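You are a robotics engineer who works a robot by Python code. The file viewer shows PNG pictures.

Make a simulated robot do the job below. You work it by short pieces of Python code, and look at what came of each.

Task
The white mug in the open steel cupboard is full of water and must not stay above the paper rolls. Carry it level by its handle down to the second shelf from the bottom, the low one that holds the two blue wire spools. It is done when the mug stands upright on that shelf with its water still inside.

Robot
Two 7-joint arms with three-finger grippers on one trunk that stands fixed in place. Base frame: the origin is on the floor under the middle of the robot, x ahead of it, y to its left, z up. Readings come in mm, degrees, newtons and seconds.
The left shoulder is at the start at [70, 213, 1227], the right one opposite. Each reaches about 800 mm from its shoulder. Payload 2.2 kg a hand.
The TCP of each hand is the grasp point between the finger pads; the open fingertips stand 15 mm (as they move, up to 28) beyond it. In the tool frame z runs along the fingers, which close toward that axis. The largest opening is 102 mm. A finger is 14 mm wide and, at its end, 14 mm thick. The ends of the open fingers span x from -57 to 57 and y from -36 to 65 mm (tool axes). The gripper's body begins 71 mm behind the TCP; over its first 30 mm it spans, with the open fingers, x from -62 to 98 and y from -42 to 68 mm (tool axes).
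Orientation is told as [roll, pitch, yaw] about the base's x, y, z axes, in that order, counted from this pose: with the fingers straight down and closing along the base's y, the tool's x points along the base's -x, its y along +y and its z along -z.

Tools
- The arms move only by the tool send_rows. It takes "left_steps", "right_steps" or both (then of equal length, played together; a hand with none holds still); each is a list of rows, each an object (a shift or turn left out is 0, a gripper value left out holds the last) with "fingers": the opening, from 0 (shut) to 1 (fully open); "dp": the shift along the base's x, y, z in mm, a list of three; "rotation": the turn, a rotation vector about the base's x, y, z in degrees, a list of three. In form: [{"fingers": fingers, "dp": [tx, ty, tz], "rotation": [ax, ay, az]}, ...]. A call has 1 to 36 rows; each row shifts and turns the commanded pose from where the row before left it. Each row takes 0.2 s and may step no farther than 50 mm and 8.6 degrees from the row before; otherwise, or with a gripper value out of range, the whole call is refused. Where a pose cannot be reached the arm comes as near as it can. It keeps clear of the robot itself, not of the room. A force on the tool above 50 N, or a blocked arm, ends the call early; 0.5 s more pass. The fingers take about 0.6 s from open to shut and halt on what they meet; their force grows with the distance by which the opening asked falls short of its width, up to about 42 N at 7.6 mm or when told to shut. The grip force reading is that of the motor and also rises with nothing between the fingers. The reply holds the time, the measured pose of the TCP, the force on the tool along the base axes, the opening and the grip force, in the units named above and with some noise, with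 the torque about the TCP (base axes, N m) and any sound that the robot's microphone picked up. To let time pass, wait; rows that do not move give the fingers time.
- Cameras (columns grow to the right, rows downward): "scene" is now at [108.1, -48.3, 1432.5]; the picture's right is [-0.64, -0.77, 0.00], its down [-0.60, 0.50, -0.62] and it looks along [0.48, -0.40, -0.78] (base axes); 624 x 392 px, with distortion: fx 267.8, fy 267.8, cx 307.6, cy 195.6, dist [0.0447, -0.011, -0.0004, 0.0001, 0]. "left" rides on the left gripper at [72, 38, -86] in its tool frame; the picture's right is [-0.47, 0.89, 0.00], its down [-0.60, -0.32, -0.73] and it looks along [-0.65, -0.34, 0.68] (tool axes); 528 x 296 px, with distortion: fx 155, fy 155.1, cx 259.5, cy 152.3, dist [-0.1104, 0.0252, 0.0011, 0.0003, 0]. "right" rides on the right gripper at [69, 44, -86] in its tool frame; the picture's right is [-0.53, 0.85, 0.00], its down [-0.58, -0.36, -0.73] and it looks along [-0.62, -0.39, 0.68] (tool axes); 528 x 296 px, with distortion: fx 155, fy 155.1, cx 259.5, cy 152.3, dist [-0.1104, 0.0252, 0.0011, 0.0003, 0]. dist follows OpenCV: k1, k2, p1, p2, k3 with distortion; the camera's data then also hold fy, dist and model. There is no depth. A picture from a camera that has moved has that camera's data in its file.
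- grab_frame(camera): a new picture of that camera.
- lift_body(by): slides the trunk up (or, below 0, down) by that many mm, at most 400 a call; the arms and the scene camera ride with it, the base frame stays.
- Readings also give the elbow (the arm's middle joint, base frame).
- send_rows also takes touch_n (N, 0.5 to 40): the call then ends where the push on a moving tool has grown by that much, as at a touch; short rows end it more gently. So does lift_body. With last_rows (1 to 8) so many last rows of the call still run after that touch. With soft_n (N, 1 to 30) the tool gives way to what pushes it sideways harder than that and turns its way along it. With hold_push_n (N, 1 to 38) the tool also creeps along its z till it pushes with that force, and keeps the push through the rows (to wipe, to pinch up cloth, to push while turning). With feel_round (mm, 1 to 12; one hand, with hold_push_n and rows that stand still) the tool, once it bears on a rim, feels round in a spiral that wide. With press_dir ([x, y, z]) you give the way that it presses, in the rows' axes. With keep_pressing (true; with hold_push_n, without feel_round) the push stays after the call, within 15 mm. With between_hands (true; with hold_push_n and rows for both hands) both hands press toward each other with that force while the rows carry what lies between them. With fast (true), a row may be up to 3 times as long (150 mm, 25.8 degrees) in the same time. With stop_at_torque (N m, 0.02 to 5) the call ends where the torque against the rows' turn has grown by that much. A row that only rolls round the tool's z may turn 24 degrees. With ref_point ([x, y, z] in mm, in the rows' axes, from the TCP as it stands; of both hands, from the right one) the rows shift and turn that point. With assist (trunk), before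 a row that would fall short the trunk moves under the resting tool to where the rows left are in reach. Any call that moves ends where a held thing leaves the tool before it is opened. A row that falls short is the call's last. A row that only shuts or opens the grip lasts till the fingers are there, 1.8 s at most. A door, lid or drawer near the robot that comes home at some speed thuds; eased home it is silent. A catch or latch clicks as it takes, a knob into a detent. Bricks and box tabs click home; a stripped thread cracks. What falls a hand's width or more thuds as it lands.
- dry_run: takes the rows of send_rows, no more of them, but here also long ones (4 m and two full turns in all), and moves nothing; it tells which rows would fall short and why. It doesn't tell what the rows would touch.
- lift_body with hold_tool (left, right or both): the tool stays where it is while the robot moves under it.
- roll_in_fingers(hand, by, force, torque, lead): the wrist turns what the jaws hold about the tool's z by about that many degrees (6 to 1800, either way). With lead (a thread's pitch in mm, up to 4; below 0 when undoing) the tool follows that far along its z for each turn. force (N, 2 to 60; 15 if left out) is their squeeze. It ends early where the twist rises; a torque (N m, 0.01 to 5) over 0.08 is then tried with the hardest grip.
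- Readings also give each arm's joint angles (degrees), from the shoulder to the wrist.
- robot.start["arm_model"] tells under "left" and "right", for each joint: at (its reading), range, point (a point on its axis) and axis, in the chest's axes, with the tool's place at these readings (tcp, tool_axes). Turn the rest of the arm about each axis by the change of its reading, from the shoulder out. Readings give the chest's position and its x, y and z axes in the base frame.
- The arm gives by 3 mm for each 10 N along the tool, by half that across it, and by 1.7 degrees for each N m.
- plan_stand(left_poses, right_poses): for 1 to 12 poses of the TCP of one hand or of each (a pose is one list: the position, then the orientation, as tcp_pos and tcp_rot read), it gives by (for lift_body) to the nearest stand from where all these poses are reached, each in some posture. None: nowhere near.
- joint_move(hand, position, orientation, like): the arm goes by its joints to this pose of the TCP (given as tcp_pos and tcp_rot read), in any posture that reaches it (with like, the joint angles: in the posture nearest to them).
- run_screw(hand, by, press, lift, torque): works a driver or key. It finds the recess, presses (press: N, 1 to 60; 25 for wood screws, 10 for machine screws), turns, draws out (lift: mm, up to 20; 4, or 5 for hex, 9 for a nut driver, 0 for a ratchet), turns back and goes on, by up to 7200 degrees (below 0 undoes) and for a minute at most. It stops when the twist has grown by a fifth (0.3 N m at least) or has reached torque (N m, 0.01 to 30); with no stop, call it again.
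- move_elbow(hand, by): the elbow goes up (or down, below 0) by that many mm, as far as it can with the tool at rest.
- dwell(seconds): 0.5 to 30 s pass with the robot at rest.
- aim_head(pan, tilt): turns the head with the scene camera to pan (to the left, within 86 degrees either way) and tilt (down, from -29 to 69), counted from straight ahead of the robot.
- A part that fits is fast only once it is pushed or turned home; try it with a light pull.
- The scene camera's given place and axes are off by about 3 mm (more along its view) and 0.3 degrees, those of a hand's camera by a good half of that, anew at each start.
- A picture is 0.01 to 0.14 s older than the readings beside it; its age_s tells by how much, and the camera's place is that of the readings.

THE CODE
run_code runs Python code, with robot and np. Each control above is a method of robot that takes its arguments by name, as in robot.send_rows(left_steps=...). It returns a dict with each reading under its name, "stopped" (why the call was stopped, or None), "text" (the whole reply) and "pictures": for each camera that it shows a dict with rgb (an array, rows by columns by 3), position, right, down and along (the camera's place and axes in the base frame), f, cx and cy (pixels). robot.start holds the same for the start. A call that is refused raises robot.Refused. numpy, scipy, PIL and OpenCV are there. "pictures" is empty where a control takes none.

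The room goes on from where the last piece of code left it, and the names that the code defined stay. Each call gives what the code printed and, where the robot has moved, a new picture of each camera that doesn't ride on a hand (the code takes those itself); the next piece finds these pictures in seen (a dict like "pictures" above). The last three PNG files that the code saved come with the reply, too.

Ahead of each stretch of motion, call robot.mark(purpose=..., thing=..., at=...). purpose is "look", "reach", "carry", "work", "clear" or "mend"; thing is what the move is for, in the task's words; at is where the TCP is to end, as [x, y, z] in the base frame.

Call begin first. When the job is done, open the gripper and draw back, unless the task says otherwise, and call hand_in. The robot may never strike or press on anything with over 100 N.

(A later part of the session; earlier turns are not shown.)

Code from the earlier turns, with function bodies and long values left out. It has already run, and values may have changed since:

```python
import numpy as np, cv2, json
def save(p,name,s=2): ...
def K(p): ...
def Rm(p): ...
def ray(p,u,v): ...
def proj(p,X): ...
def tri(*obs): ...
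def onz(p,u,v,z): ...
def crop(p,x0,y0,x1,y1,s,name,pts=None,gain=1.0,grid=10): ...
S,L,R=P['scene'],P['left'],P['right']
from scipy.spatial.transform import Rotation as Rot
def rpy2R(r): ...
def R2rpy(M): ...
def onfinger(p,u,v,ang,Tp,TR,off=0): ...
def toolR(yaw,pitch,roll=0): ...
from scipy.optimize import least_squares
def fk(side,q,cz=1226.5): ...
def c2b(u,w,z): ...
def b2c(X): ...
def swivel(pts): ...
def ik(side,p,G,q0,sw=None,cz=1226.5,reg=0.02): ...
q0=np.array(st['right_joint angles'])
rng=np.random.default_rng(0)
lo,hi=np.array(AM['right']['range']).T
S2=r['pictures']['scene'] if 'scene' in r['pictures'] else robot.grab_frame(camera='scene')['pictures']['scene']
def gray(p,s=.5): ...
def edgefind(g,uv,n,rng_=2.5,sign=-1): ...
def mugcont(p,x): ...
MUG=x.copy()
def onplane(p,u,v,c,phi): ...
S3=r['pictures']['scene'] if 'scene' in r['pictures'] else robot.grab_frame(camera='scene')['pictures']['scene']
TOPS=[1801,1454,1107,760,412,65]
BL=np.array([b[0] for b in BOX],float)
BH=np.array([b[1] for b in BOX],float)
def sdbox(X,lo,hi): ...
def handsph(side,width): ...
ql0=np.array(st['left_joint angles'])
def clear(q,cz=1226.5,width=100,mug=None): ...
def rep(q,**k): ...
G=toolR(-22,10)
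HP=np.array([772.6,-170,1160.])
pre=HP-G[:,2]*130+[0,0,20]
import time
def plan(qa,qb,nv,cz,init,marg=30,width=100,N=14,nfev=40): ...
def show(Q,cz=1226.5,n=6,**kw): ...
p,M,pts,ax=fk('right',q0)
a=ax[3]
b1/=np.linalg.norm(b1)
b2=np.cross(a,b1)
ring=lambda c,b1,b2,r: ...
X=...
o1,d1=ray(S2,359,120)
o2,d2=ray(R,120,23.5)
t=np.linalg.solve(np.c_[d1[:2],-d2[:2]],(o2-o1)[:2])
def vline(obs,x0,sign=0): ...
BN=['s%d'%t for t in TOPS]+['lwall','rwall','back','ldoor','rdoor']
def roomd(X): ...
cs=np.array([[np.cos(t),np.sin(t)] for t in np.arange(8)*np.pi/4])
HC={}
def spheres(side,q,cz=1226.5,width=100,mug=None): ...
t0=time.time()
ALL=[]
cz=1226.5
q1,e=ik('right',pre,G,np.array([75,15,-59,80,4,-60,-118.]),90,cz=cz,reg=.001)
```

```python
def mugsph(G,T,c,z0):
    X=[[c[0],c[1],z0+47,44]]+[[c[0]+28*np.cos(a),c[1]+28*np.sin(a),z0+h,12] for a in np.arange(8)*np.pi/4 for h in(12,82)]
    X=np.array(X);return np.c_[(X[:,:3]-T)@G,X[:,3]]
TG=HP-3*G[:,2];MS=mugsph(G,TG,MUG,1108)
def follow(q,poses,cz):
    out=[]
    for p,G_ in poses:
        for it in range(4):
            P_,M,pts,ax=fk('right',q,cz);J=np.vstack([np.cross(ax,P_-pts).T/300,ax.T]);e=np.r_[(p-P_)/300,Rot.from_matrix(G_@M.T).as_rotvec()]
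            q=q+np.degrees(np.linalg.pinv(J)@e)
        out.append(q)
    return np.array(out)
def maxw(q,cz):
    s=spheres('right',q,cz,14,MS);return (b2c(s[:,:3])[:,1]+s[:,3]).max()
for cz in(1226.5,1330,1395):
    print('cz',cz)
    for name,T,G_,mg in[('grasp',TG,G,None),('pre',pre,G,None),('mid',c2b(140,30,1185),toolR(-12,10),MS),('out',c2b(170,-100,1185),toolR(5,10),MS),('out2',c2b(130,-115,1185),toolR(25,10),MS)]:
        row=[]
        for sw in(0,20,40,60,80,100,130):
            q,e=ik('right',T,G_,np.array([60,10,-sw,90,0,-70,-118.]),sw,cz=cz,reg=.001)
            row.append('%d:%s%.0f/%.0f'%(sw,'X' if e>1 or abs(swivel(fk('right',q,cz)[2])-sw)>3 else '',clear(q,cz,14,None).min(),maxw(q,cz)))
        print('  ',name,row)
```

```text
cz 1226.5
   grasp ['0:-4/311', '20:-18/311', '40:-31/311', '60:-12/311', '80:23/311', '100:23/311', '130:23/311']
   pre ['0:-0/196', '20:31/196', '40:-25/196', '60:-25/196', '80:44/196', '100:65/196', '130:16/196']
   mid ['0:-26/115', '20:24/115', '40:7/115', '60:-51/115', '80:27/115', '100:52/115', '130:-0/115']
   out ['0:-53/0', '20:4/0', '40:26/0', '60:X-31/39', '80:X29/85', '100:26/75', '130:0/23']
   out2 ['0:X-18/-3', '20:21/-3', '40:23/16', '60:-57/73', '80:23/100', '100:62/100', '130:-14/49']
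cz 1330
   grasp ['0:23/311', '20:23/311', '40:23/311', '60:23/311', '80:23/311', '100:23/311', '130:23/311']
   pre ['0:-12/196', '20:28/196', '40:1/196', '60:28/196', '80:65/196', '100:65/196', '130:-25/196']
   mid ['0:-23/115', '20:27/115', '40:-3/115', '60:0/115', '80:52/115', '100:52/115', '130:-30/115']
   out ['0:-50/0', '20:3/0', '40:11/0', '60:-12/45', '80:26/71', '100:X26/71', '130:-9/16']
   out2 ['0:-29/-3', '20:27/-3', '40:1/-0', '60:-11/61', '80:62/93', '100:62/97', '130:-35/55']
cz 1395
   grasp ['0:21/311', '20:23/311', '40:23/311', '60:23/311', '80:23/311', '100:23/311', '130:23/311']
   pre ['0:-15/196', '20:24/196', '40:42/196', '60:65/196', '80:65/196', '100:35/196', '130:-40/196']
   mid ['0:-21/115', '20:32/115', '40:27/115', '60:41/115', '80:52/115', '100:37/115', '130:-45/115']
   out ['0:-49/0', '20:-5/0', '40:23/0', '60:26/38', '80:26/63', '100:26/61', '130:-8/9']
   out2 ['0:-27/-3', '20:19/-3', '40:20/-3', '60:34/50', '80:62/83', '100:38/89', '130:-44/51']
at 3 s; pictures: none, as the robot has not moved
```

```python
def plan2(qa,qb,nv,cz,init,marg=34,width=100,N=12,nfev=40):
    def path(v):
        Q=np.vstack([qa,v.reshape(-1,7),qb]);return Q,np.vstack([Q[i]+(Q[i+1]-Q[i])*t for i in range(len(Q)-1) for t in np.linspace(0,1,N+1)[1:]])
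    def f(v):
        Q,qs=path(v);r=[]
        for k,q in enumerate(qs):
            d=clear(q,cz,width);d[:,-3:]-=10;d=d.min(1);m=min(marg,8+1.2*np.abs(q-qa).max());r.append(np.maximum(m-d,0)**2/8)
        ps=np.array([fk('right',q,cz)[0] for q in np.vstack([qa,qs[1::2]])])
        r.append(.08*np.diff(ps,axis=0).ravel());r.append((np.array([.04]*4+[.12]*3)*np.diff(Q,axis=0)).ravel());return np.concatenate(r)
    s=least_squares(f,np.clip(init,lo+4.1,hi-4.1).ravel(),bounds=(np.tile(lo+4,nv),np.tile(hi-4,nv)),max_nfev=nfev,ftol=1e-3)
    Q,qs=path(s.x);return Q,s.cost,min(clear(q,cz,width).min() for q in qs[3:])
q1,e=ik('right',pre,G,np.array([75,15,-59,80,4,-60,-118.]),83,cz=1226.5,reg=.001)
t0=time.time()
Q,c,m=plan2(q0,q1,3,1226.5,np.array([[20,140,20,138,-25,60,-150],[-8,90,3,138,-20,15,-140],[80,72,-80,133,-5,-30,-115.]]))
print(Q,c,m,time.time()-t0);show(Q,n=8);QA=Q
Q,c,m=plan2(q0,q1,3,1226.5,np.array([[18,126,10,138,-25,70,-150],[-12,90,3,138,-20,15,-140],[80,72,-80,133,-5,-30,-115.]]))
print(Q,c,m,time.time()-t0);show(Q,n=8);QB=Q
```

```text
[[  -3.   145.8   51.2   88.6  -25.7  115.2 -136. ]
 [  21.6  143.    26.6  140.   -32.8   73.6 -168. ]
 [  -7.5   88.6    1.1  140.   -28.6   10.6 -163.8]
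 [ 139.3   62.2 -133.4  137.5    2.3  -39.8 -129.8]
 [  85.8   22.5  -82.3   97.8    6.2  -97.9  -95.3]] 7064.024189337146 14.411981939188188 9.247084856033325
0 0.0 tcp [ 417.   -81.9 1415.5] wr [ 416.8  -82.  1629. ] el [ 657.6  -98.  1487.3] 8 sph38 s1454
0 0.12 tcp [ 415.2  -83.2 1395.8] wr [ 416.8  -93.1 1609.1] el [ 668.4 -105.4 1487.1] 12 sph38 s1454
0 0.25 tcp [ 415.   -83.9 1374.9] wr [ 418.5 -102.7 1587.6] el [ 679.2 -112.8 1486.2] 20 sph38 s1454
0 0.38 tcp [ 416.4  -84.4 1353. ] wr [ 422.  -110.9 1564.8] el [ 690.  -120.  1484.7] 35 sph38 s1454
0 0.5 tcp [ 419.4  -85.2 1330.1] wr [ 427.1 -118.1 1540.9] el [ 700.7 -127.1 1482.5] 54 sph51 s1454
0 0.62 tcp [ 423.7  -86.5 1306.4] wr [ 434.  -124.7 1516.3] el [ 711.3 -134.1 1479.6] 59 sph5 rdoor
0 0.75 tcp [ 429.4  -88.9 1282. ] wr [ 442.4 -130.9 1491. ] el [ 721.7 -141.  1476.1] 48 sph5 rdoor
0 0.88 tcp [ 436.2  -92.5 1257. ] wr [ 452.5 -137.  1465.2] el [ 732.1 -147.6 1471.9] 37 sph5 rdoor
0 1.0 tcp [ 444.   -97.8 1231.6] wr [ 463.9 -143.3 1439.2] el [ 742.2 -154.1 1467.1] 27 sph5 rdoor
1 0.12 tcp [ 415.2 -101.7 1218.4] wr [ 467.8 -110.5 1425.2] el [ 746.6 -117.  1449.2] 24 sph5 rdoor
1 0.25 tcp [ 387.7 -105.4 1210.3] wr [ 470.9  -79.5 1405.2] el [ 750.   -83.3 1426.1] 23 sph5 rdoor
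1 0.38 tcp [ 362.2 -106.7 1206.1] wr [ 473.7  -51.6 1379.7] el [ 752.9  -54.  1398.3] 15 sph5 s1454
1 0.5 tcp [ 339.3 -103.8 1204.1] wr [ 476.2  -27.9 1349.3] el [ 755.5  -29.7 1366.3] 18 sph27 s1454
1 0.62 tcp [ 319.5  -95.8 1202. ] wr [ 478.7   -9.3 1314.9] el [ 758.1  -11.2 1331.2] 21 sph5 rdoor
1 0.75 tcp [ 303.2  -82.5 1197.4] wr [ 481.4    3.4 1277.5] el [ 760.8    1.  1293.8] 24 sph5 rdoor
1 0.88 tcp [ 290.8  -64.9 1188. ] wr [ 484.4    9.8 1238.2] el [ 763.7    6.7 1255. ] 25 sph5 rdoor
1 1.0 tcp [ 282.8  -44.7 1172.1] wr [ 487.6    9.6 1198.3] el [ 766.9    5.6 1215.9] 22 sph5 rdoor
2 0.12 tcp [ 271.5  -27.3 1195.1] wr [ 481.9    9.  1198.4] el [ 761.8    8.5 1199.8] 28 sph5 rdoor
2 0.25 tcp [ 257.1  -18.1 1215. ] wr [ 468.8    5.4 1200.9] el [ 748.1   17.2 1188.3] 33 sph5 s1107
2 0.38 tcp [ 239.4  -16.2 1231.1] wr [ 451.    -1.2 1207. ] el [ 728.4   29.9 1186.1] 31 sph5 s1107
2 0.5 tcp [ 220.4  -19.1 1242.8] wr [ 432.2  -10.1 1216.8] el [ 706.1   43.4 1195.8] 41 sph5 s1107
2 0.62 tcp [ 203.2  -21.6 1249.9] wr [ 415.7  -19.8 1229.4] el [ 685.4   54.1 1218.1] 63 sph5 s1107
2 0.75 tcp [ 191.5  -16.6 1253.6] wr [ 404.5  -27.7 1243.6] el [ 670.7   58.6 1251.3] 77 sph38 s1107
2 0.88 tcp [ 189.7    2.5 1258.1] wr [ 400.6  -31.2 1259.1] el [ 665.1   54.  1291.8] 79 sph56 s1454
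2 1.0 tcp [ 203.3   39.1 1269.6] wr [ 405.6  -28.6 1276.6] el [ 671.1   38.5 1334.2] 47 sph26 s1454
3 0.12 tcp [ 182.    62.9 1280.1] wr [ 376.5  -25.1 1278.6] el [ 640.6   46.6 1337.3] 44 sph26 s1454
3 0.25 tcp [ 160.8   80.6 1288.5] wr [ 345.8  -25.4 1278.4] el [ 608.4   53.7 1334.4] 37 sph56 s1454
3 0.38 tcp [ 140.7   93.5 1292.8] wr [ 314.5  -29.3 1276.1] el [ 575.4   59.1 1325.5] 33 sph56 s1454
3 0.5 tcp [ 123.   103.2 1291.5] wr [ 283.6  -36.1 1271.9] el [ 542.8   62.2 1310.9] 34 sph56 s1454
3 0.62 tcp [ 108.9  110.8 1282.8] wr [ 254.   -45.  1266.1] el [ 511.3   62.2 1291.2] 42 sph56 s1454
3 0.75 tcp [  99.2  116.7 1265.6] wr [ 226.3  -54.7 1258.9] el [ 481.9   58.8 1267.1] 54 sph41 lwall
3 0.88 tcp [  94.6  120.6 1238.9] wr [ 200.8  -64.3 1250.2] el [ 455.3   51.6 1239.5] 52 sph41 lwall
3 1.0 tcp [  95.6  120.9 1202.6] wr [ 177.7  -72.7 1239.6] el [ 432.    40.3 1209.3] 35 sph38 s1107
[[  -3.   145.8   51.2   88.6  -25.7  115.2 -136. ]
 [  14.2  127.4   24.3  140.   -26.5   69.4 -168. ]
 [ -10.4   89.2    3.7  140.   -19.    31.3 -164.8]
 [  88.7   70.6  -85.7  134.3   17.   -33.6 -136.1]
 [  85.8   22.5  -82.3   97.8    6.2  -97.9  -95.3]] 8940.946787424014 14.77780126748717 16.340195894241333
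0 0.0 tcp [ 417.   -81.9 1415.5] wr [ 416.8  -82.  1629. ] el [ 657.6  -98.  1487.3] 8 sph38 s1454
0 0.12 tcp [ 415.6  -78.9 1392. ] wr [ 421.4  -78.1 1605.4] el [ 671.7  -96.2 1481.3] 6 sph38 s1454
0 0.25 tcp [ 414.9  -77.7 1367.2] wr [ 426.8  -74.8 1580.3] el [ 685.3  -94.2 1474.6] 21 sph38 s1454
0 0.38 tcp [ 414.8  -78.8 1341.4] wr [ 433.   -72.5 1554. ] el [ 698.3  -92.1 1467.1] 29 sph53 s1454
0 0.5 tcp [ 415.2  -82.6 1314.9] wr [ 439.8  -71.7 1526.7] el [ 710.7  -89.8 1458.9] 30 sph53 s1454
0 0.62 tcp [ 416.2  -89.5 1288.2] wr [ 447.3  -72.6 1498.7] el [ 722.5  -87.3 1450. ] 35 sph12 s1454
0 0.75 tcp [ 417.8  -99.7 1261.5] wr [ 455.3  -75.6 1470.3] el [ 733.5  -84.6 1440.5] 27 sph12 s1454
0 0.88 tcp [ 420.  -113.5 1235.5] wr [ 464.1  -80.9 1441.9] el [ 743.7  -81.6 1430.3] 29 sph19 s1454
0 1.0 tcp [ 423.1 -130.8 1210.6] wr [ 473.5  -88.6 1413.7] el [ 753.1  -78.5 1419.7] 20 sph5 rdoor
1 0.12 tcp [ 406.9 -135.2 1204.3] wr [ 474.1  -65.6 1394.6] el [ 753.7  -56.6 1400.1] 17 sph5 s1454
1 0.25 tcp [ 391.4 -138.2 1199.5] wr [ 474.8  -44.9 1372.4] el [ 754.5  -37.6 1378.1] 17 sph5 s1454
1 0.38 tcp [ 376.5 -139.3 1195.5] wr [ 475.8  -27.  1347.5] el [ 755.5  -21.6 1354.2] 21 sph5 rdoor
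1 0.5 tcp [ 362.5 -138.3 1191.6] wr [ 477.1  -12.3 1320.3] el [ 756.9   -9.  1328.7] 23 sph5 rdoor
1 0.62 tcp [ 349.4 -134.9 1187. ] wr [ 479.    -1.  1291.3] el [ 758.7    0.2 1302. ] 26 sph5 rdoor
1 0.75 tcp [ 337.4 -129.4 1180.9] wr [ 481.4    6.5 1260.9] el [ 760.9    5.8 1274.5] 27 sph5 rdoor
1 0.88 tcp [ 326.7 -122.1 1172.5] wr [ 484.3   10.1 1229.8] el [ 763.6    7.6 1246.7] 26 sph5 rdoor
1 1.0 tcp [ 317.5 -113.6 1161.3] wr [ 487.8    9.7 1198.4] el [ 766.8    5.7 1218.9] 22 sph5 rdoor
2 0.12 tcp [ 297.   -86.  1182.5] wr [ 485.7   12.5 1198.5] el [ 765.4    6.3 1207.3] 23 sph5 rdoor
2 0.25 tcp [ 279.2  -59.4 1200.3] wr [ 479.7   13.8 1199.2] el [ 759.6    9.8 1196.6] 30 sph5 rdoor
2 0.38 tcp [ 262.9  -35.3 1213.7] wr [ 470.3   13.7 1201.1] el [ 749.9   16.  1188.6] 34 sph5 s1107
2 0.5 tcp [ 247.   -14.6 1222.2] wr [ 458.1   12.1 1204.8] el [ 737.    24.3 1184.8] 30 sph5 s1107
2 0.62 tcp [ 231.5    2.6 1225.9] wr [ 444.3    9.1 1210.6] el [ 722.    33.6 1186.2] 31 sph5 s1107
2 0.75 tcp [ 217.1   17.1 1225.3] wr [ 430.1    4.9 1218.4] el [ 706.2   43.  1193.4] 38 sph5 s1107
2 0.88 tcp [ 205.5   30.8 1221.4] wr [ 416.6    0.1 1227.9] el [ 691.    51.3 1206.8] 40 sph38 s1107
2 1.0 tcp [ 198.9   46.  1215.7] wr [ 405.    -4.7 1238.8] el [ 677.7   57.2 1225.8] 37 sph38 s1107
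3 0.12 tcp [ 177.8   71.6 1212.9] wr [ 376.5   -2.1 1239.3] el [ 647.4   66.6 1224.4] 35 sph38 s1107
3 0.25 tcp [ 158.7   93.2 1210.9] wr [ 347.2   -2.7 1239.7] el [ 616.2   72.7 1222.7] 34 sph38 s1107
3 0.38 tcp [ 141.7  110.4 1209.4] wr [ 317.8   -6.5 1240. ] el [ 584.7   75.5 1220.8] 33 sph38 s1107
3 0.5 tcp [ 127.1  122.9 1208.1] wr [ 288.3  -13.4 1240.1] el [ 553.    75.  1218.6] 33 sph38 s1107
3 0.62 tcp [ 115.1  130.4 1206.9] wr [ 259.3  -23.6 1240.2] el [ 521.5   71.1 1216.4] 33 sph38 s1107
3 0.75 tcp [ 105.8  132.6 1205.7] wr [ 230.9  -36.9 1240.1] el [ 490.7   64.  1214. ] 34 sph38 s1107
3 0.88 tcp [  99.3  129.5 1204.2] wr [ 203.6  -53.3 1239.9] el [ 460.7   53.7 1211.6] 35 sph38 s1107
3 1.0 tcp [  95.6  120.9 1202.6] wr [ 177.7  -72.7 1239.6] el [ 432.    40.3 1209.3] 35 sph38 s1107
at 3 s; pictures: none, as the robot has not moved
```

```python
lo_=lo.copy();hi_=hi.copy();lo[6]=-150;hi[0]=92
Q,c,m=plan2(q0,q1,4,1226.5,np.array([[18,134,20,135,-25,75,-140],[4,112,5,138,-20,40,-140],[-12,90,3,138,-20,15,-140],[80,72,-80,133,-5,-30,-115.]]),N=10,nfev=50)
lo[:]=lo_;hi[:]=hi_
print(Q,c,m);show(Q,n=6);QC=Q
```

```text
[[  -3.   145.8   51.2   88.6  -25.7  115.2 -136. ]
 [  21.3  142.9   32.7  140.   -37.6   96.1 -146. ]
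 [  -6.    90.5    1.4  140.   -54.1   12.7 -146. ]
 [ -42.7  100.3   42.4  126.6  -29.     5.1 -129.2]
 [  88.    67.7  -86.1  131.2   -2.9  -44.7 -112.3]
 [  85.8   22.5  -82.3   97.8    6.2  -97.9  -95.3]] 6203.486835984607 14.794107427749303
0 0.0 tcp [ 417.   -81.9 1415.5] wr [ 416.8  -82.  1629. ] el [ 657.6  -98.  1487.3] 8 sph38 s1454
0 0.17 tcp [ 427.9  -84.1 1391.3] wr [ 417.7 -101.1 1603.9] el [ 671.9 -108.1 1487. ] 14 sph38 s1454
0 0.33 tcp [ 441.2  -85.  1365.9] wr [ 421.3 -117.7 1575.9] el [ 686.2 -118.1 1485.6] 26 sph38 s1454
0 0.5 tcp [ 456.7  -85.1 1339.4] wr [ 427.6 -132.  1545.7] el [ 700.4 -127.9 1483. ] 46 sph38 s1454
0 0.67 tcp [ 474.3  -84.8 1312.1] wr [ 436.6 -144.5 1513.6] el [ 714.3 -137.5 1479.2] 55 sph5 rdoor
0 0.83 tcp [ 493.7  -84.5 1284. ] wr [ 448.3 -155.5 1480.2] el [ 728.  -146.8 1474.2] 41 sph5 rdoor
0 1.0 tcp [ 514.8  -84.7 1255.4] wr [ 462.5 -165.5 1445.9] el [ 741.3 -155.7 1468.2] 28 sph5 rdoor
1 0.17 tcp [ 465.1  -75.4 1220.2] wr [ 467.8 -118.  1429.4] el [ 747.1 -108.3 1444.3] 24 sph5 rdoor
1 0.33 tcp [ 415.9  -73.5 1195.4] wr [ 472.   -74.3 1401.4] el [ 751.5  -67.  1411.8] 17 sph19 s1454
1 0.5 tcp [ 370.6  -72.8 1180.5] wr [ 475.5  -37.4 1363. ] el [ 755.2  -33.6 1372.1] 17 sph27 s1454
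1 0.67 tcp [ 332.2  -68.1 1172.7] wr [ 479.    -9.8 1316.3] el [ 758.7   -9.5 1326.7] 22 sph5 rdoor
1 0.83 tcp [ 302.8  -56.5 1167.7] wr [ 482.7    6.5 1264. ] el [ 762.2    4.1 1277.6] 25 sph5 rdoor
1 1.0 tcp [ 284.4  -37.6 1160.3] wr [ 486.7   10.4 1208.9] el [ 766.     6.5 1227. ] 23 sph5 rdoor
2 0.17 tcp [ 281.   -18.6 1167.6] wr [ 485.5   21.  1214.5] el [ 764.3    7.8 1235.7] 25 sph5 rdoor
2 0.33 tcp [ 276.6   -1.1 1175.7] wr [ 482.8   31.  1220.4] el [ 761.    10.  1243.9] 29 sph5 rdoor
2 0.5 tcp [ 270.9   14.8 1184.5] wr [ 478.7   40.1 1226.5] el [ 756.2   13.  1251.2] 35 sph5 rdoor
2 0.67 tcp [ 264.    29.1 1193.9] wr [ 473.1   48.5 1232.6] el [ 750.1   16.9 1257.5] 42 sph5 rdoor
2 0.83 tcp [ 255.9   41.9 1203.6] wr [ 466.1   56.1 1238.3] el [ 742.8   21.3 1262.5] 50 sph38 s1107
2 1.0 tcp [ 246.7   53.3 1213.6] wr [ 457.9   62.9 1243.6] el [ 734.4   26.3 1265.9] 54 sph38 s1107
3 0.17 tcp [ 273.7  101.5 1233.8] wr [ 484.6   69.  1238.7] el [ 758.3   11.5 1250.6] 32 sph5 rdoor
3 0.33 tcp [ 290.4  132.8 1243.9] wr [ 493.2   68.3 1227. ] el [ 766.1    6.4 1224. ] 23 sph5 rdoor
3 0.5 tcp [ 286.7  145.2 1246.1] wr [ 480.6   60.9 1216.3] el [ 755.7   13.  1198.1] 35 sph5 rdoor
3 0.67 tcp [ 262.4  138.8 1246.3] wr [ 452.1   46.4 1213.8] el [ 729.9   28.8 1184.9] 30 sph5 s1107
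3 0.83 tcp [ 228.2  118.3 1247.7] wr [ 418.4   25.2 1220.9] el [ 696.    47.7 1192.6] 38 sph5 s1107
3 1.0 tcp [ 199.4   95.6 1249.3] wr [ 390.4    1.3 1234. ] el [ 663.4   62.  1223.6] 64 sph38 s1107
4 0.17 tcp [ 175.7  118.2 1246.9] wr [ 354.1    1.4 1235.1] el [ 624.7   71.3 1221.7] 63 sph38 s1107
4 0.33 tcp [ 154.  134. 1242.] wr [ 317.2   -3.5 1236.1] el [ 585.2   75.5 1219.4] 61 sph38 s1107
4 0.5 tcp [ 134.7  142.4 1234.7] wr [ 280.5  -13.5 1237.1] el [ 545.5   74.3 1216.9] 56 sph38 s1107
4 0.67 tcp [ 118.2  143.2 1225.3] wr [ 244.6  -28.4 1238. ] el [ 506.3   68.  1214.3] 50 sph38 s1107
4 0.83 tcp [ 105.   136.  1214.3] wr [ 210.1  -48.2 1238.8] el [ 468.2   56.6 1211.8] 43 sph38 s1107
4 1.0 tcp [  95.6  120.9 1202.6] wr [ 177.7  -72.7 1239.6] el [ 432.    40.3 1209.3] 35 sph38 s1107
at 3 s; pictures: none, as the robot has not moved
```

```python
Q=np.array([q0,[20.5,141,27,139,-33,75,-146],[-7.5,89,2,139,-28,12,-146],[84,70,-82,132,-3,-40,-115],q1])
for i in range(4):
    print(i,min((clear(Q[i]+(Q[i+1]-Q[i])*t).min(),rep(Q[i]+(Q[i+1]-Q[i])*t)) for t in np.linspace(0,1,31)), min(clear(Q[i]+(Q[i+1]-Q[i])*t)[:,-3:].min() for t in np.linspace(0,1,31)))
def brief(r):
    global last;last=r
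    print('t',r['time'],'stop',r['stopped'],'pos',r['right_tcp_pos'],'rot',r['right_tcp_rot'],'F',r['right_ft_force'],'T',r['right_torque'],'w',r['right_width'],r['right_finger_force'])
    q=np.array(r['right_joint angles']);cz=r['chest position'][2]
    print('  q',q,'elbow',b2c(r['right_elbow']),'cz',cz,'sw',round(swivel(fk('right',q,cz)[2])),'fkerr',fk('right',q,cz)[0]-r['right_tcp_pos'])
    ex={k:v for k,v in r.items() if not k.startswith(('left_','right_','chest','trunk','head')) and k not in('text','pictures','time','stopped')}
    if ex:print('  ',ex)
def jm(q,cz=1226.5):
    p,M,_,_=fk('right',q,cz)
    r=robot.joint_move(hand='right',position=p.tolist(),orientation=R2rpy(M).tolist(),like=[float(a) for a in q]);brief(r);return r
robot.mark(purpose='reach',thing='white mug',at=TG.tolist())
r=jm(Q[1]);print(r['text'])
```

```text
0 (np.float64(8.214849025355264), '8 sph38 s1454') 17.086826590003298
1 (np.float64(14.230996493059557), '14 sph5 s1454') 17.086826590003298
2 (np.float64(18.20752093592705), '18 sph38 s1107') 99.0
3 (np.float64(35.42368168390476), '35 sph38 s1107') 66.22403378390997
t 5.6 stop None pos [254.3, -214.3, 1232.4] rot [-6.6, -10.1, 14.6] F [0.4, 0.4, -0.3] T [0.0, 0.02, -0.01] w 99.5 0.0
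  q [  12.8  132.4   37.   138.8  -38.    81.4 -136.9] elbow [ 739.8  -95.9 1438.9] cz 1227.0 sw 127 fkerr [ 0.6 -0.1  1.6]
time: 5.6
left_tcp_pos: [474.0, 50.0, 1348.6]
left_tcp_rot: [0.0, 0.1, 0.0]
left_ft_force: [0.2, 0.6, -0.1]
left_torque: [-0.01, -0.01, -0.03]
left_width: 100.2
left_finger_force: 0.0
left_joint angles: [132.4, 6.4, -96.4, 49.7, -55.2, 115.3, -131.0]
left_elbow: [297.2, 218.1, 1427.9]
right_tcp_pos: [254.3, -214.3, 1232.4]
right_tcp_rot: [-6.6, -10.1, 14.6]
right_ft_force: [0.4, 0.4, -0.3]
right_torque: [0.0, 0.02, -0.01]
right_width: 99.5
right_finger_force: 0.0
right_joint angles: [12.8, 132.4, 37.0, 138.8, -38.0, 81.4, -136.9]
right_elbow: [45.1, -424.3, 1438.9]
trunk travel left (down, up): [-765.0, 175.0]
chest position: [0.6, -0.3, 1227.0]
chest axes: [[1.0, 0.0, 0.0], [0.0, 1.0, 0.0], [0.0, 0.0, 1.0]]
head pan, tilt: [-5.0, 18.0]
at 6 s; pictures: scene
```

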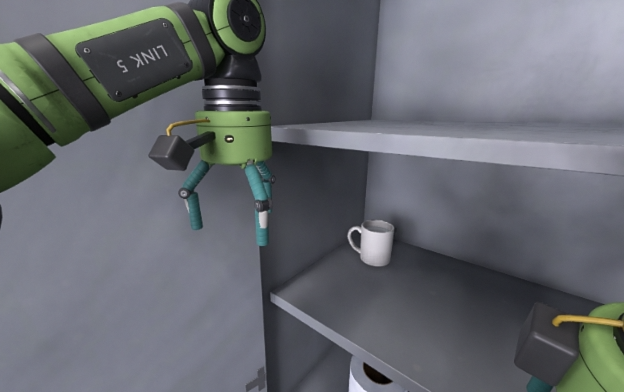

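```python
def nullmove(q,dsw,cz=1226.5):
    q=np.array(q,float);p,M,pts,_=fk('right',q,cz);s0=swivel(pts);n_=max(1,int(abs(dsw)/4))
    for k in range(1,n_+1): q,e=ik('right',p,M,q,s0+dsw*k/n_,cz=cz,reg=.001)
    return q,e
def segclear(qa,qb,cz=1226.5,n=25,**kw):
    ds=[clear(qa+(qb-qa)*t,cz,**kw).min() for t in np.linspace(0,1,n)];k=int(np.argmin(ds));return ds[k],'t%.2f '%(k/(n-1))+rep(qa+(qb-qa)*k/(n-1),cz=cz,**kw)
qc=np.array(last['right_joint angles'])
for T_ in([-10,98,5,138,-28,20,-140],[-20,98,15,135,-28,20,-140],[-14,96,10,135,-28,25,-140],[-14,102,10,138,-28,25,-140],[-18,94,12,136,-28,20,-140]):
    T_=np.array(T_,float);print(T_,b2c(fk('right',T_)[0]),b2c(fk('right',T_)[2][5]))
    for ds in(-24,-12,0,12,24):
        q,e=nullmove(T_,ds);print('   ',ds,q,round(e,1),b2c(fk('right',q)[2][3]),segclear(qc,q)[1])
```

```text
[ -10.   98.    5.  138.  -28.   20. -140.] [ 295.1  -57.4 1153.6] [ 482.5   19.1 1221.4]
    -24 [ -66.    90.9   64.8  138.1  -46.3   25.  -122.7] 0.7 [ 762.6    9.3 1227.9] t0.25 -8 sph5 s1454
    -12 [ -66.    91.    64.6  138.   -45.9   24.9 -123.1] 0.2 [ 762.3    9.6 1228. ] t0.25 -8 sph5 s1454
    0 [ -10.   98.    5.  138.  -28.   20. -140.] 0.0 [ 758.8    9.2 1265.3] t1.00 4 sph38 s1107
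    12 [  -8.5  107.9   -1.2  138.     5.5   17.9 -172. ] 0.1 [ 746.6    5.7 1313.3] t1.00 4 sph38 s1107
    24 [  -8.6  108.5   -1.1  137.9    5.9   18.  -172. ] 1.4 [ 745.4    5.3 1316.5] t0.42 4 sph5 s1454
[ -20.   98.   15.  135.  -28.   20. -140.] [ 287.4  -39.5 1153.9] [ 477.2   31.5 1220.9]
    -24 [ -66.    92.5   64.4  135.1  -44.7   24.3 -124.4] 0.8 [ 756.9   13.7 1231. ] t0.25 -9 sph5 s1454
    -12 [ -66.    92.5   64.2  135.   -44.3   24.1 -124.9] 0.2 [ 756.5   14.  1231.1] t0.25 -9 sph5 s1454
    0 [ -20.   98.   15.  135.  -28.   20. -140.] 0.0 [ 753.3   13.7 1263.4] t1.00 -1 sph35 s1107
    12 [ -13.   107.8    3.2  135.     5.8   17.9 -172. ] 0.1 [ 741.3   10.2 1311.2] t1.00 -1 sph35 s1107
    24 [ -12.9  108.4    3.1  134.9    6.3   18.  -172. ] 1.4 [ 740.2    9.9 1314.5] t1.00 -1 sph35 s1107
[ -14.   96.   10.  135.  -28.   25. -140.] [ 297.3  -49.1 1154.5] [ 482.4   33.3 1221.8]
    -24 [ -66.    91.2   64.9  135.1  -39.8   28.3 -128.8] 0.9 [ 761.8   10.  1228.5] t0.25 -8 sph5 s1454
    -12 [ -66.    91.3   64.7  135.   -39.4   28.2 -129.3] 0.3 [ 761.4   10.3 1228.6] t0.25 -8 sph5 s1454
    0 [ -14.   96.   10.  135.  -28.   25. -140.] 0.0 [ 759.3   10.2 1255.1] t1.00 4 sph38 s1107
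    12 [  -9.3  106.7   -0.1  135.     1.4   22.3 -167.9] 0.0 [ 747.6    7.1 1307.2] t1.00 4 sph38 s1107
    24 [  -9.3  108.7   -0.7  135.     6.1   22.5 -172. ] 1.1 [ 744.2    6.  1316.9] t0.42 3 sph5 s1454
[ -14.  102.   10.  138.  -28.   25. -140.] [ 302.8  -75.1 1145.9] [ 475.3   16.3 1232.2]
    -24 [ -66.    92.8   67.   138.1  -47.9   32.  -121.1] 0.6 [ 755.6   14.7 1232.9] t0.25 -9 sph5 s1454
    -12 [ -66.    92.9   66.8  138.   -47.6   31.9 -121.4] 0.0 [ 755.2   14.9 1233.1] t0.25 -9 sph5 s1454
    0 [ -14.  102.   10.  138.  -28.   25. -140.] 0.0 [ 750.1   11.7 1285.3] t0.38 4 sph5 s1454
    12 [ -10.4  112.8    1.3  138.     1.3   22.3 -168.2] 0.0 [ 734.7    4.3 1336.7] t0.50 0 sph5 s1454
    24 [ -10.3  114.7    0.7  138.     5.6   22.4 -172. ] 1.1 [ 730.9    2.5 1345.5] t0.62 -2 sph27 s1454
[ -18.   94.   12.  136.  -28.   20. -140.] [ 291.   -44.1 1152.8] [ 483.7   28.5 1209.1]
    -24 [ -66.    90.8   62.   136.1  -38.    22.1 -130.4] 1.0 [ 763.1    8.9 1226.3] t0.25 -8 sph5 s1454
    -12 [ -66.    91.    61.8  136.1  -37.5   22.  -131. ] 0.4 [ 762.7    9.3 1226.4] t0.25 -8 sph5 s1454
    0 [ -18.   94.   12.  136.  -28.   20. -140.] 0.0 [ 760.9   10.1 1243.5] t1.00 -2 sph38 s1107
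    12 [ -11.2  103.8    0.3  136.     5.7   17.9 -172. ] 0.1 [ 750.4    9.7 1291.9] t1.00 -2 sph38 s1107
    24 [ -11.1  104.5    0.3  135.9    6.2   18.  -172. ] 1.4 [ 749.4    9.5 1295.1] t1.00 -1 sph38 s1107
at 6 s; pictures: none, as the robot has not moved
```

```python
def nullstep(q,arc,cz=1226.5):
    q=np.array(q,float);prev=None;n_=max(1,int(abs(arc)/4))
    for k in range(n_):
        P_,M,pts,ax=fk('right',q,cz);J=np.vstack([np.cross(ax,P_-pts).T/300,ax.T]);n=np.linalg.svd(J)[2][-1]
        if prev is None: n*=np.sign(swivel(fk('right',q+n*.5,cz)[2])-swivel(pts))
        else: n*=np.sign(n@prev)
        prev=n;q=q+n*arc/n_
    return q
for cz in(1227,1200,1185):
  for T_ in([-8,90,0,132,-28,12,-135],[0,92,-10,130,-28,12,-135],[8,92,-22,129,-28,12,-135],[15,90,-30,129,-28,12,-135]):
    T_=np.array(T_,float);print(cz,T_,b2c(fk('right',T_,cz)[0]),b2c(fk('right',T_,cz)[2][5]))
    for ds in(-28,0,28):
        q=nullstep(T_,ds);print('   ',ds,q,b2c(fk('right',q,cz)[2][3]),segclear(qc,q,cz)[1])
```

```text
1227 [  -8.   90.    0.  132.  -28.   12. -135.] [ 283.7   16.9 1153. ] [ 491.4   48.  1191.6]
    -28 [  11.8   90.   -19.8  132.   -28.    12.  -135. ] [ 766.4    6.2 1223. ] t1.00 -10 sph38 s1107
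    0 [  -8.   90.    0.  132.  -28.   12. -135.] [ 766.4    6.2 1223. ] t1.00 -10 sph38 s1107
    28 [ -27.8   90.    19.8  132.   -28.    12.  -135. ] [ 766.4    6.2 1223. ] t1.00 -10 sph38 s1107
1227 [   0.   92.  -10.  130.  -28.   12. -135.] [ 288.9   34.  1137.3] [ 495.2   57.6 1186.9]
    -28 [  18.5   90.6  -27.7  130.   -34.8   12.8 -128.7] [ 767.2    5.6 1225.4] t1.00 -21 sph38 s1107
    0 [   0.   92.  -10.  130.  -28.   12. -135.] [ 766.5    6.1 1232.6] t1.00 -21 sph38 s1107
    28 [  -7.5   95.4   -4.4  130.    -9.5   10.7 -152.4] [ 763.2    7.8 1249.3] t1.00 -21 sph38 s1107
1227 [   8.   92.  -22.  129.  -28.   12. -135.] [ 296.6   39.3 1109.5] [ 500.7   60.5 1168.6]
    -28 [  27.4   91.1  -40.8  129.   -33.    12.6 -130.3] [ 768.7    4.3 1225.3] t0.92 -20 sph38 s1107
    0 [   8.   92.  -22.  129.  -28.   12. -135.] [ 767.9    4.9 1230.5] t0.92 -19 sph38 s1107
    28 [  -6.    94.6   -9.5  129.   -14.    10.9 -148.2] [ 764.7    7.1 1243.2] t1.00 -19 sph51 s1107
1227 [  15.   90.  -30.  129.  -28.   12. -135.] [ 294.    33.6 1103.2] [ 498.6   57.8 1158.9]
    -28 [  -4.8   90.   -10.2  129.   -28.    12.  -135. ] [ 766.8    5.7 1219.6] t1.00 -26 sph51 s1107
    0 [  15.   90.  -30.  129.  -28.   12. -135.] [ 766.8    5.7 1219.6] t1.00 -26 sph51 s1107
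    28 [  34.8   90.   -49.8  129.   -28.    12.  -135. ] [ 766.8    5.7 1219.6] t1.00 -26 sph51 s1107
1200 [  -8.   90.    0.  132.  -28.   12. -135.] [ 283.7   16.9 1126. ] [ 491.4   48.  1164.6]
    -28 [  11.8   90.   -19.8  132.   -28.    12.  -135. ] [ 766.4    6.2 1196. ] t0.96 -21 sph38 s1107
    0 [  -8.   90.    0.  132.  -28.   12. -135.] [ 766.4    6.2 1196. ] t0.96 -21 sph38 s1107
    28 [ -27.8   90.    19.8  132.   -28.    12.  -135. ] [ 766.4    6.2 1196. ] t0.96 -21 sph38 s1107
1200 [   0.   92.  -10.  130.  -28.   12. -135.] [ 288.9   34.  1110.3] [ 495.2   57.6 1159.9]
    -28 [  18.5   90.6  -27.7  130.   -34.8   12.8 -128.7] [ 767.2    5.6 1198.4] t1.00 -22 sph51 s1107
    0 [   0.   92.  -10.  130.  -28.   12. -135.] [ 766.5    6.1 1205.6] t0.92 -22 sph38 s1107
    28 [  -7.5   95.4   -4.4  130.    -9.5   10.7 -152.4] [ 763.2    7.8 1222.3] t1.00 -22 sph51 s1107
1200 [   8.   92.  -22.  129.  -28.   12. -135.] [ 296.6   39.3 1082.5] [ 500.7   60.5 1141.6]
    -28 [  27.4   91.1  -40.8  129.   -33.    12.6 -130.3] [ 768.7    4.3 1198.3] t1.00 -41 sph53 s1107
    0 [   8.   92.  -22.  129.  -28.   12. -135.] [ 767.9    4.9 1203.5] t1.00 -41 sph53 s1107
    28 [  -6.    94.6   -9.5  129.   -14.    10.9 -148.2] [ 764.7    7.1 1216.2] t1.00 -41 sph53 s1107
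1200 [  15.   90.  -30.  129.  -28.   12. -135.] [ 294.    33.6 1076.2] [ 498.6   57.8 1131.9]
    -28 [  -4.8   90.   -10.2  129.   -28.    12.  -135. ] [ 766.8    5.7 1192.6] t1.00 -49 sph53 s1107
    0 [  15.   90.  -30.  129.  -28.   12. -135.] [ 766.8    5.7 1192.6] t1.00 -49 sph53 s1107
    28 [  34.8   90.   -49.8  129.   -28.    12.  -135. ] [ 766.8    5.7 1192.6] t1.00 -49 sph53 s1107
1185 [  -8.   90.    0.  132.  -28.   12. -135.] [ 283.7   16.9 1111. ] [ 491.4   48.  1149.6]
    -28 [  11.8   90.   -19.8  132.   -28.    12.  -135. ] [ 766.4    6.2 1181. ] t1.00 -26 sph51 s1107
    0 [  -8.   90.    0.  132.  -28.   12. -135.] [ 766.4    6.2 1181. ] t1.00 -26 sph51 s1107
    28 [ -27.8   90.    19.8  132.   -28.    12.  -135. ] [ 766.4    6.2 1181. ] t1.00 -26 sph51 s1107
1185 [   0.   92.  -10.  130.  -28.   12. -135.] [ 288.9   34.  1095.3] [ 495.2   57.6 1144.9]
    -28 [  18.5   90.6  -27.7  130.   -34.8   12.8 -128.7] [ 767.2    5.6 1183.4] t1.00 -33 sph53 s1107
    0 [   0.   92.  -10.  130.  -28.   12. -135.] [ 766.5    6.1 1190.6] t1.00 -33 sph53 s1107
    28 [  -7.5   95.4   -4.4  130.    -9.5   10.7 -152.4] [ 763.2    7.8 1207.3] t1.00 -33 sph53 s1107
1185 [   8.   92.  -22.  129.  -28.   12. -135.] [ 296.6   39.3 1067.5] [ 500.7   60.5 1126.6]
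    -28 [  27.4   91.1  -40.8  129.   -33.    12.6 -130.3] [ 768.7    4.3 1183.3] t1.00 -56 sph53 s1107
    0 [   8.   92.  -22.  129.  -28.   12. -135.] [ 767.9    4.9 1188.5] t1.00 -56 sph53 s1107
    28 [  -6.    94.6   -9.5  129.   -14.    10.9 -148.2] [ 764.7    7.1 1201.2] t1.00 -56 sph53 s1107
1185 [  15.   90.  -30.  129.  -28.   12. -135.] [ 294.    33.6 1061.2] [ 498.6   57.8 1116.9]
    -28 [  -4.8   90.   -10.2  129.   -28.    12.  -135. ] [ 766.8    5.7 1177.6] t1.00 -53 sph53 s1107
    0 [  15.   90.  -30.  129.  -28.   12. -135.] [ 766.8    5.7 1177.6] t1.00 -53 sph53 s1107
    28 [  34.8   90.   -49.8  129.   -28.    12.  -135. ] [ 766.8    5.7 1177.6] t1.00 -53 sph53 s1107
at 6 s; pictures: none, as the robot has not moved
```

```python
from scipy.interpolate import CubicSpline,PchipInterpolator
KN=np.array([qc,[9,120,22,139,-36,58,-138],[-2,104,6,139,-33,32,-139],[-8,92,4,138,-30,16,-139]])
sp=PchipInterpolator([0,.3,.7,1],KN)
ts=np.linspace(0,1,21)
qs=sp(ts);poses=[fk('right',q,1227)[:2] for q in qs]
qf=follow(qc,poses,1227)
for t,q,q_ in zip(ts,qs,qf):
    print('%.2f'%t,b2c(fk('right',q)[0]),b2c(fk('right',q)[2][3]),rep(q,width=30),'|',q_,b2c(fk('right',q_)[2][3]),rep(q_,width=30))
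```

```text
0.00 [ 443.1  -96.  1233.5] [ 740.5  -96.  1442.4] 18 sph56 chest | [  12.8  132.4   37.   138.8  -38.    81.4 -136.9] [ 740.5  -96.  1442.4] 18 sph56 chest
0.05 [ 431.3  -97.2 1226.8] [ 743.6  -87.2 1434.2] 19 sph56 chest | [  11.5  129.5   35.5  138.8  -38.2   77.9 -136.3] [ 743.   -82.9 1431.8] 19 sph56 chest
0.10 [ 419.7  -98.3 1221. ] [ 746.2  -78.3 1425.8] 21 sph56 chest | [  10.2  126.7   33.9  138.9  -38.4   74.4 -135.7] [ 745.2  -70.6 1420.6] 18 sph19 s1454
0.15 [ 408.4  -99.4 1216. ] [ 748.4  -69.7 1417. ] 17 sph19 s1454 | [   8.9  123.9   32.3  138.9  -38.6   71.  -135.1] [ 747.1  -59.1 1408.9] 11 sph19 s1454
0.20 [ 397.4 -100.1 1211.7] [ 750.3  -61.2 1407.9] 13 sph19 s1454 | [   7.6  121.1   30.8  139.   -38.9   67.6 -134.6] [ 748.8  -48.5 1396.9] 11 sph5 s1454
0.25 [ 386.9 -100.4 1208. ] [ 751.8  -53.1 1398.5] 14 sph5 s1454 | [   6.3  118.5   29.3  139.   -39.3   64.2 -134.1] [ 750.4  -38.9 1384.5] 13 sph5 s1454
0.30 [ 376.9 -100.3 1204.9] [ 753.2  -45.4 1388.9] 14 sph5 s1454 | [   4.9  115.9   27.7  139.   -39.6   61.  -133.6] [ 751.8  -30.3 1371.9] 17 sph27 s1454
0.35 [ 367.5  -99.4 1201.1] [ 754.2  -37.9 1378.9] 16 sph5 s1454 | [   3.5  113.4   26.1  139.   -40.    57.7 -133.1] [ 752.9  -22.4 1359. ] 19 sph12 s1454
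0.40 [ 359.   -97.9 1195.8] [ 754.7  -30.4 1368.5] 17 sph27 s1454 | [   1.9  110.8   24.3  139.   -40.4   54.6 -132.6] [ 753.8  -15.1 1345.7] 24 sph25 rdoor
0.45 [ 351.2  -95.8 1189.3] [ 754.9  -23.3 1357.7] 21 sph5 rdoor | [   0.2  108.4   22.3  139.   -40.9   51.5 -132. ] [ 754.6   -8.7 1332.1] 26 sph25 rdoor
0.50 [ 344.1  -93.5 1182.3] [ 755.1  -16.8 1346.6] 23 sph5 rdoor | [  -1.6  106.    20.3  139.   -41.4   48.4 -131.5] [ 755.4   -3.3 1318.6] 27 sph5 rdoor
0.55 [ 337.3  -90.9 1175.4] [ 755.4  -10.9 1335.4] 24 sph5 rdoor | [  -3.3  103.7   18.4  139.   -41.9   45.4 -130.9] [ 756.4    0.9 1305.3] 28 sph5 rdoor
0.60 [ 330.8  -88.3 1169.5] [ 755.9   -6.  1324. ] 26 sph5 rdoor | [  -4.9  101.6   16.7  139.   -42.3   42.3 -130.4] [ 757.4    4.  1292.8] 29 sph5 rdoor
0.65 [ 324.4  -85.4 1165.4] [ 756.6   -1.9 1312.6] 27 sph5 rdoor | [  -6.3   99.7   15.4  139.   -42.5   39.2 -130. ] [ 758.5    6.2 1281.3] 29 sph5 rdoor
0.70 [ 317.7  -82.2 1164.2] [ 757.6    1.3 1301.4] 27 sph5 rdoor | [  -7.7   98.    14.5  139.   -42.5   36.  -129.8] [ 759.6    7.5 1271.4] 29 sph5 rdoor
0.75 [ 311.1  -78.1 1164.9] [ 758.7    3.7 1290.3] 28 sph5 rdoor | [  -9.    96.5   14.   139.   -42.2   32.8 -129.8] [ 760.6    8.2 1262.5] 28 sph5 rdoor
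0.80 [ 305.1  -72.8 1165.8] [ 759.9    5.6 1279.1] 28 sph5 rdoor | [ -10.4   95.    13.5  138.8  -41.7   29.6 -129.9] [ 761.6    8.5 1254.1] 28 sph5 rdoor
0.85 [ 299.6  -66.5 1166.9] [ 761.2    6.8 1268. ] 27 sph5 rdoor | [ -11.8   93.7   13.1  138.7  -40.9   26.4 -130.2] [ 762.6    8.5 1246.4] 27 sph5 rdoor
0.90 [ 294.7  -59.4 1168.1] [ 762.4    7.5 1256.9] 27 sph5 rdoor | [ -13.2   92.6   12.9  138.5  -39.6   23.1 -131. ] [ 763.6    8.2 1239.5] 26 sph5 rdoor
0.95 [ 290.4  -51.5 1169.5] [ 763.7    7.6 1245.9] 26 sph5 rdoor | [ -14.6   91.5   12.8  138.2  -37.6   19.9 -132.4] [ 764.5    7.7 1233.5] 25 sph5 rdoor
1.00 [ 286.8  -43.1 1171.3] [ 765.     7.2 1235. ] 24 sph5 rdoor | [ -16.    90.7   12.6  138.   -34.4   16.7 -134.8] [ 765.4    7.  1228.4] 24 sph5 rdoor
at 6 s; pictures: none, as the robot has not moved
```

```python
cmd=[np.array(fk('right',Q[1])[0]),fk('right',Q[1])[1]]
def rows_to(poses,fingers=None):
    p,M=cmd;rows=[]
    for P_,G_ in poses:
        row=dict(dp=[float(a) for a in P_-p],rotation=[float(a) for a in Rot.from_matrix(G_@M.T).as_rotvec(degrees=True)])
        if fingers is not None:row['fingers']=fingers
        rows.append(row);p,M=P_,G_
    return rows
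def go(poses,fingers=None,**kw):
    r=robot.send_rows(right_steps=rows_to(poses,fingers),**kw);cmd[:]=[np.array(poses[-1][0]),poses[-1][1]];brief(r);return r
r=go([fk('right',sp(t))[:2] for t in(.03,.06)],fingers=.29)
print(rep(np.array(r['right_joint angles']),width=30),list(r['pictures']))
```

```text
t 6.7 stop None pos [262.5, -203.5, 1225.7] rot [0.5, -11.5, 12.8] F [0.3, 0.5, 0.0] T [0.02, 0.02, 0.01] w 27.7 0.0
  q [  11.4  128.6   35.2  138.8  -38.4   77.5 -136. ] elbow [ 746.1  -80.9 1426.7] cz 1227.0 sw 120 fkerr [ 1.5 -0.9  1.1]
   {"right joints allow a turn about the tool's z of": [320.0, -50.0]}
20 sph56 chest []
at 7 s; pictures: scene
```

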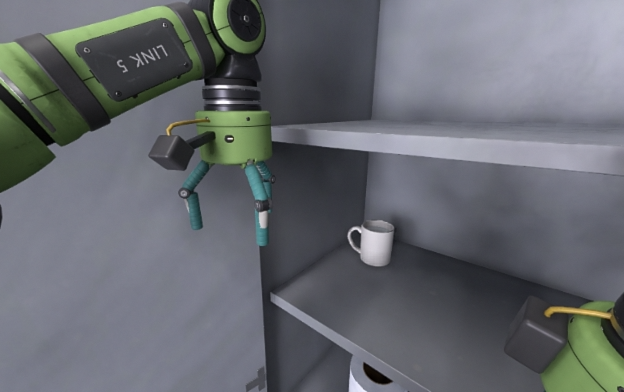

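```python
qc=np.array(last['right_joint angles'])
def horiz(qa,KN,kt,n=40,cz=1226.5):
    sp=PchipInterpolator(kt,np.vstack([qa,KN]));ts=np.linspace(0,1,n+1);q=qa.copy();out=[q]
    for a,b in zip(ts[:-1],ts[1:]):
        dq=sp(b)-sp(a);P_,M,pts,ax=fk('right',q+dq/2,cz);J=np.vstack([np.cross(ax,P_-pts).T/300,ax.T]);nv=np.linalg.svd(J)[2][-1]
        m=nv*np.array([0,0,0,0,1,0,1]);dq=dq-m*(nv@dq)/(nv@m);q=q+dq;out.append(q)
    return np.array(out)
qs=horiz(qc,np.array([[10.5,120,25,139,-38,60,-136],[3,111,17,139,-38,42,-136],[-8,103,12,138.5,-38,24,-136],[-17,98,16,137,-38,12,-136]]),[0,.25,.5,.77,1])
for q in qs[::2]:print(q,b2c(fk('right',q)[0]),b2c(fk('right',q)[2][3]),rep(q,width=28),'door %.0f'%clear(q,width=28)[:,10].min())
for T_ in([100,68,-98,132,-3,-35,-115],[110,66,-108,132,10,-35,-115],[95,55,-92,124,5,-55,-110]):
    T_=np.array(T_,float);print(T_,b2c(fk('right',T_)[0]))
    for ds in(-20,-12,0,12,20):
        q,e=nullmove(T_,ds);print('   ',ds,q,round(e,1),b2c(fk('right',q)[2][3]),segclear(qs[-1],q,width=28)[1])
```

```text
[  11.4  128.6   35.2  138.8  -38.4   77.5 -136. ] [ 429.5  -96.6 1226.3] [ 744.4  -79.7 1428.3] 20 sph56 chest door 28
[  11.4  126.9   33.   138.9  -40.1   74.  -132.9] [ 418.5  -90.8 1223.4] [ 747.4  -73.6 1421.1] 21 sph19 s1454 door 25
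[  11.2  125.2   30.8  138.9  -41.9   70.6 -130. ] [ 407.5  -85.  1220.7] [ 750.   -67.5 1413.7] 16 sph19 s1454 door 23
[  11.   123.5   28.8  139.   -43.7   67.1 -127.4] [ 396.5  -79.3 1218.6] [ 752.3  -61.4 1406. ] 14 sph19 s1454 door 21
[  10.8  121.8   26.8  139.   -45.5   63.5 -125. ] [ 385.6  -73.7 1216.9] [ 754.4  -55.4 1398.1] 16 sph5 s1454 door 20
[  10.5  120.    25.   139.   -47.3   60.  -122.8] [ 374.9  -68.3 1215.9] [ 756.3  -49.5 1389.9] 16 sph5 s1454 door 18
[   9.8  118.2   23.2  139.   -48.9   56.4 -121. ] [ 364.4  -63.7 1213.6] [ 757.3  -43.  1381.3] 17 sph12 s1454 door 17
[   8.5  116.3   21.5  139.   -50.2   52.8 -119.5] [ 354.4  -60.2 1208.9] [ 757.2  -35.6 1372.2] 16 sph12 s1454 door 18
[   6.7  114.5   19.8  139.   -51.3   49.1 -118.5] [ 344.9  -57.7 1202.7] [ 756.5  -28.1 1362.7] 19 sph5 rdoor door 19
[   4.8  112.7   18.3  139.   -52.2   45.5 -117.6] [ 336.1  -55.7 1196.3] [ 755.7  -21.1 1353.1] 21 sph5 rdoor door 21
[   3.   111.    17.   139.   -52.9   42.  -116.8] [ 327.9  -53.9 1190.9] [ 755.1  -15.1 1343.8] 23 sph5 rdoor door 23
[   1.2  109.4   15.8  139.   -53.7   38.5 -116.1] [ 320.4  -51.8 1185.8] [ 754.6   -9.8 1334.6] 25 sph5 rdoor door 25
[  -0.8  107.8   14.5  138.9  -54.3   35.  -115.5] [ 313.6  -49.3 1179.7] [ 754.    -5.  1325.2] 28 sph5 rdoor door 28
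[  -3.   106.3   13.4  138.8  -54.9   31.6 -115.1] [ 307.4  -46.7 1173.4] [ 753.5   -0.7 1316. ] 30 sph5 rdoor door 30
[  -5.1  104.9   12.5  138.7  -55.2   28.3 -114.8] [ 301.9  -44.  1167.9] [ 753.2    2.8 1307.1] 32 sph5 rdoor door 32
[  -7.2  103.5   12.   138.6  -55.3   25.2 -114.7] [ 296.8  -41.3 1164.1] [ 753.1    5.7 1298.7] 33 sph5 rdoor door 33
[  -9.2  102.3   12.1  138.4  -55.1   22.3 -114.9] [ 292.   -38.4 1163. ] [ 753.2    7.8 1291.1] 34 sph5 rdoor door 34
[ -11.2  101.1   12.5  138.1  -54.7   19.5 -115.2] [ 287.3  -34.5 1164. ] [ 753.4    9.5 1284. ] 35 sph5 rdoor door 35
[ -13.1  100.    13.3  137.8  -54.    16.9 -115.8] [ 282.9  -29.6 1166.8] [ 753.7   10.8 1277.4] 36 sph5 rdoor door 36
[ -15.1   98.9   14.5  137.4  -53.2   14.4 -116.6] [ 278.8  -23.8 1171.3] [ 754.2   11.6 1271.5] 36 sph5 rdoor door 36
[ -17.    98.    16.   137.   -52.2   12.  -117.5] [ 275.2  -17.3 1177.4] [ 754.6   12.2 1266.1] 36 sph5 rdoor door 36
[ 100.   68.  -98.  132.   -3.  -35. -115.] [ 188.1   57.6 1250.6]
    -20 [  58.5   62.9  -50.4  132.    16.2  -37.2 -147. ] 0.0 [ 654.4   57.  1160.1] t0.88 -0 sph17 s1107
    -12 [  72.6   66.6  -67.   132.     9.   -35.6 -134.6] 0.0 [ 661.8   60.7 1194.3] t0.75 22 sph5 s1107
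    0 [ 100.   68.  -98.  132.   -3.  -35. -115.] 0.0 [ 665.9   60.5 1246.8] t0.21 22 sph5 rdoor
    12 [ 124.2   64.  -125.9  132.   -14.5  -36.7  -95.9] 0.0 [ 661.3   53.5 1298.9] t0.17 22 sph5 rdoor
    20 [ 135.2   59.2 -139.3  132.   -21.   -39.   -84.2] 0.0 [ 653.6   45.1 1332.2] t0.17 22 sph5 rdoor
[ 110.   66. -108.  132.   10.  -35. -115.] [ 184.4   51.9 1223.9]
    -20 [  67.8   64.   -59.9  132.    26.4  -41.  -144.2] 0.0 [ 652.3   61.8 1181.5] t0.79 13 sph5 s1107
    -12 [  83.6   66.6  -78.   132.    20.7  -38.  -133.3] 0.0 [ 658.1   63.4 1216.1] t0.21 22 sph5 rdoor
    0 [ 110.   66. -108.  132.   10.  -35. -115.] 0.0 [ 660.    60.  1268.7] t0.21 22 sph5 rdoor
    12 [ 130.5   60.6 -132.   132.    -2.3  -34.2  -95.1] 0.0 [ 653.3   49.6 1320. ] t0.17 22 sph5 rdoor
    20 [ 139.4   55.4 -143.4  132.   -10.5  -35.1  -81.9] 0.0 [ 644.3   39.1 1352.3] t0.17 22 sph5 rdoor
[  95.   55.  -92.  124.    5.  -55. -110.] [ 148.8   97.6 1241. ]
    -20 [  67.6   50.7  -59.4  124.     8.9  -57.2 -131.8] 0.0 [ 585.8   68.1 1159.9] t0.75 -21 sph18 s1107
    -12 [  77.7   53.5  -71.6  124.     7.5  -56.2 -123.2] 0.0 [ 592.9   73.2 1192.4] t0.67 -3 sph18 s1107
    0 [  95.   55.  -92.  124.    5.  -55. -110.] 0.0 [ 597.8   74.3 1242.7] t0.58 14 sph5 s1107
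    12 [ 112.    52.8 -112.1  124.     2.2  -54.3  -96.6] 0.0 [ 595.7   67.6 1292.7] t0.54 20 sph5 s1107
    20 [ 121.6   49.6 -123.8  124.     0.3  -54.2  -87.6] 0.0 [ 590.4   58.8 1324.9] t0.50 20 sph5 s1107
at 7 s; pictures: none, as the robot has not moved
```

```python
r=go([fk('right',q)[:2] for q in qs[2:9:2]])
dev=np.array(r['right_elbow'])-fk('right',qs[8])[2][3];print('dev',dev,qs[8],rep(np.array(r['right_joint angles']),width=28))
if r['stopped'] is None and np.linalg.norm(dev)<6:
    r=go([fk('right',q)[:2] for q in qs[[11,14,17,20,23,26,29,32,35,38,40]]])
    print('dev',np.array(r['right_elbow'])-fk('right',qs[-1])[2][3],qs[-1],rep(np.array(r['right_joint angles']),width=28))
```

```text
t 8.2 stop None pos [311.2, -190.9, 1217.5] rot [18.4, -17.2, -3.7] F [0.4, 0.2, 0.3] T [-0.05, -0.02, 0.01] w 27.7 0.1
  q [  10.8  121.1   27.1  138.9  -45.6   64.2 -124.9] elbow [ 757.  -54. 1395.] cz 1227.0 sw 109 fkerr [-0.7  0.4  0.5]
   {"right joints allow a turn about the tool's z of": [320.0, -50.0]}
dev [-0.9 -2.8 -3.1] [  10.8  121.8   26.8  139.   -45.5   63.5 -125. ] 16 sph5 s1454
t 11.0 stop None pos [429.4, -150.8, 1178.1] rot [73.4, 7.3, -36.3] F [0.1, -0.5, -0.8] T [0.02, -0.01, 0.0] w 27.7 0.0
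  q [ -17.    97.8   15.8  137.1  -53.    11.9 -116.7] elbow [ 752.1   11.7 1265.6] cz 1227.8 sw 97 fkerr [-0.3 -0.8 -0.5]
   {"right joints allow a turn about the tool's z of": [360.0, -60.0]}
dev [ 1.4  2.2 -0.5] [ -17.    98.    16.   137.   -52.2   12.  -117.5] 35 sph5 rdoor
at 11 s; pictures: scene
```

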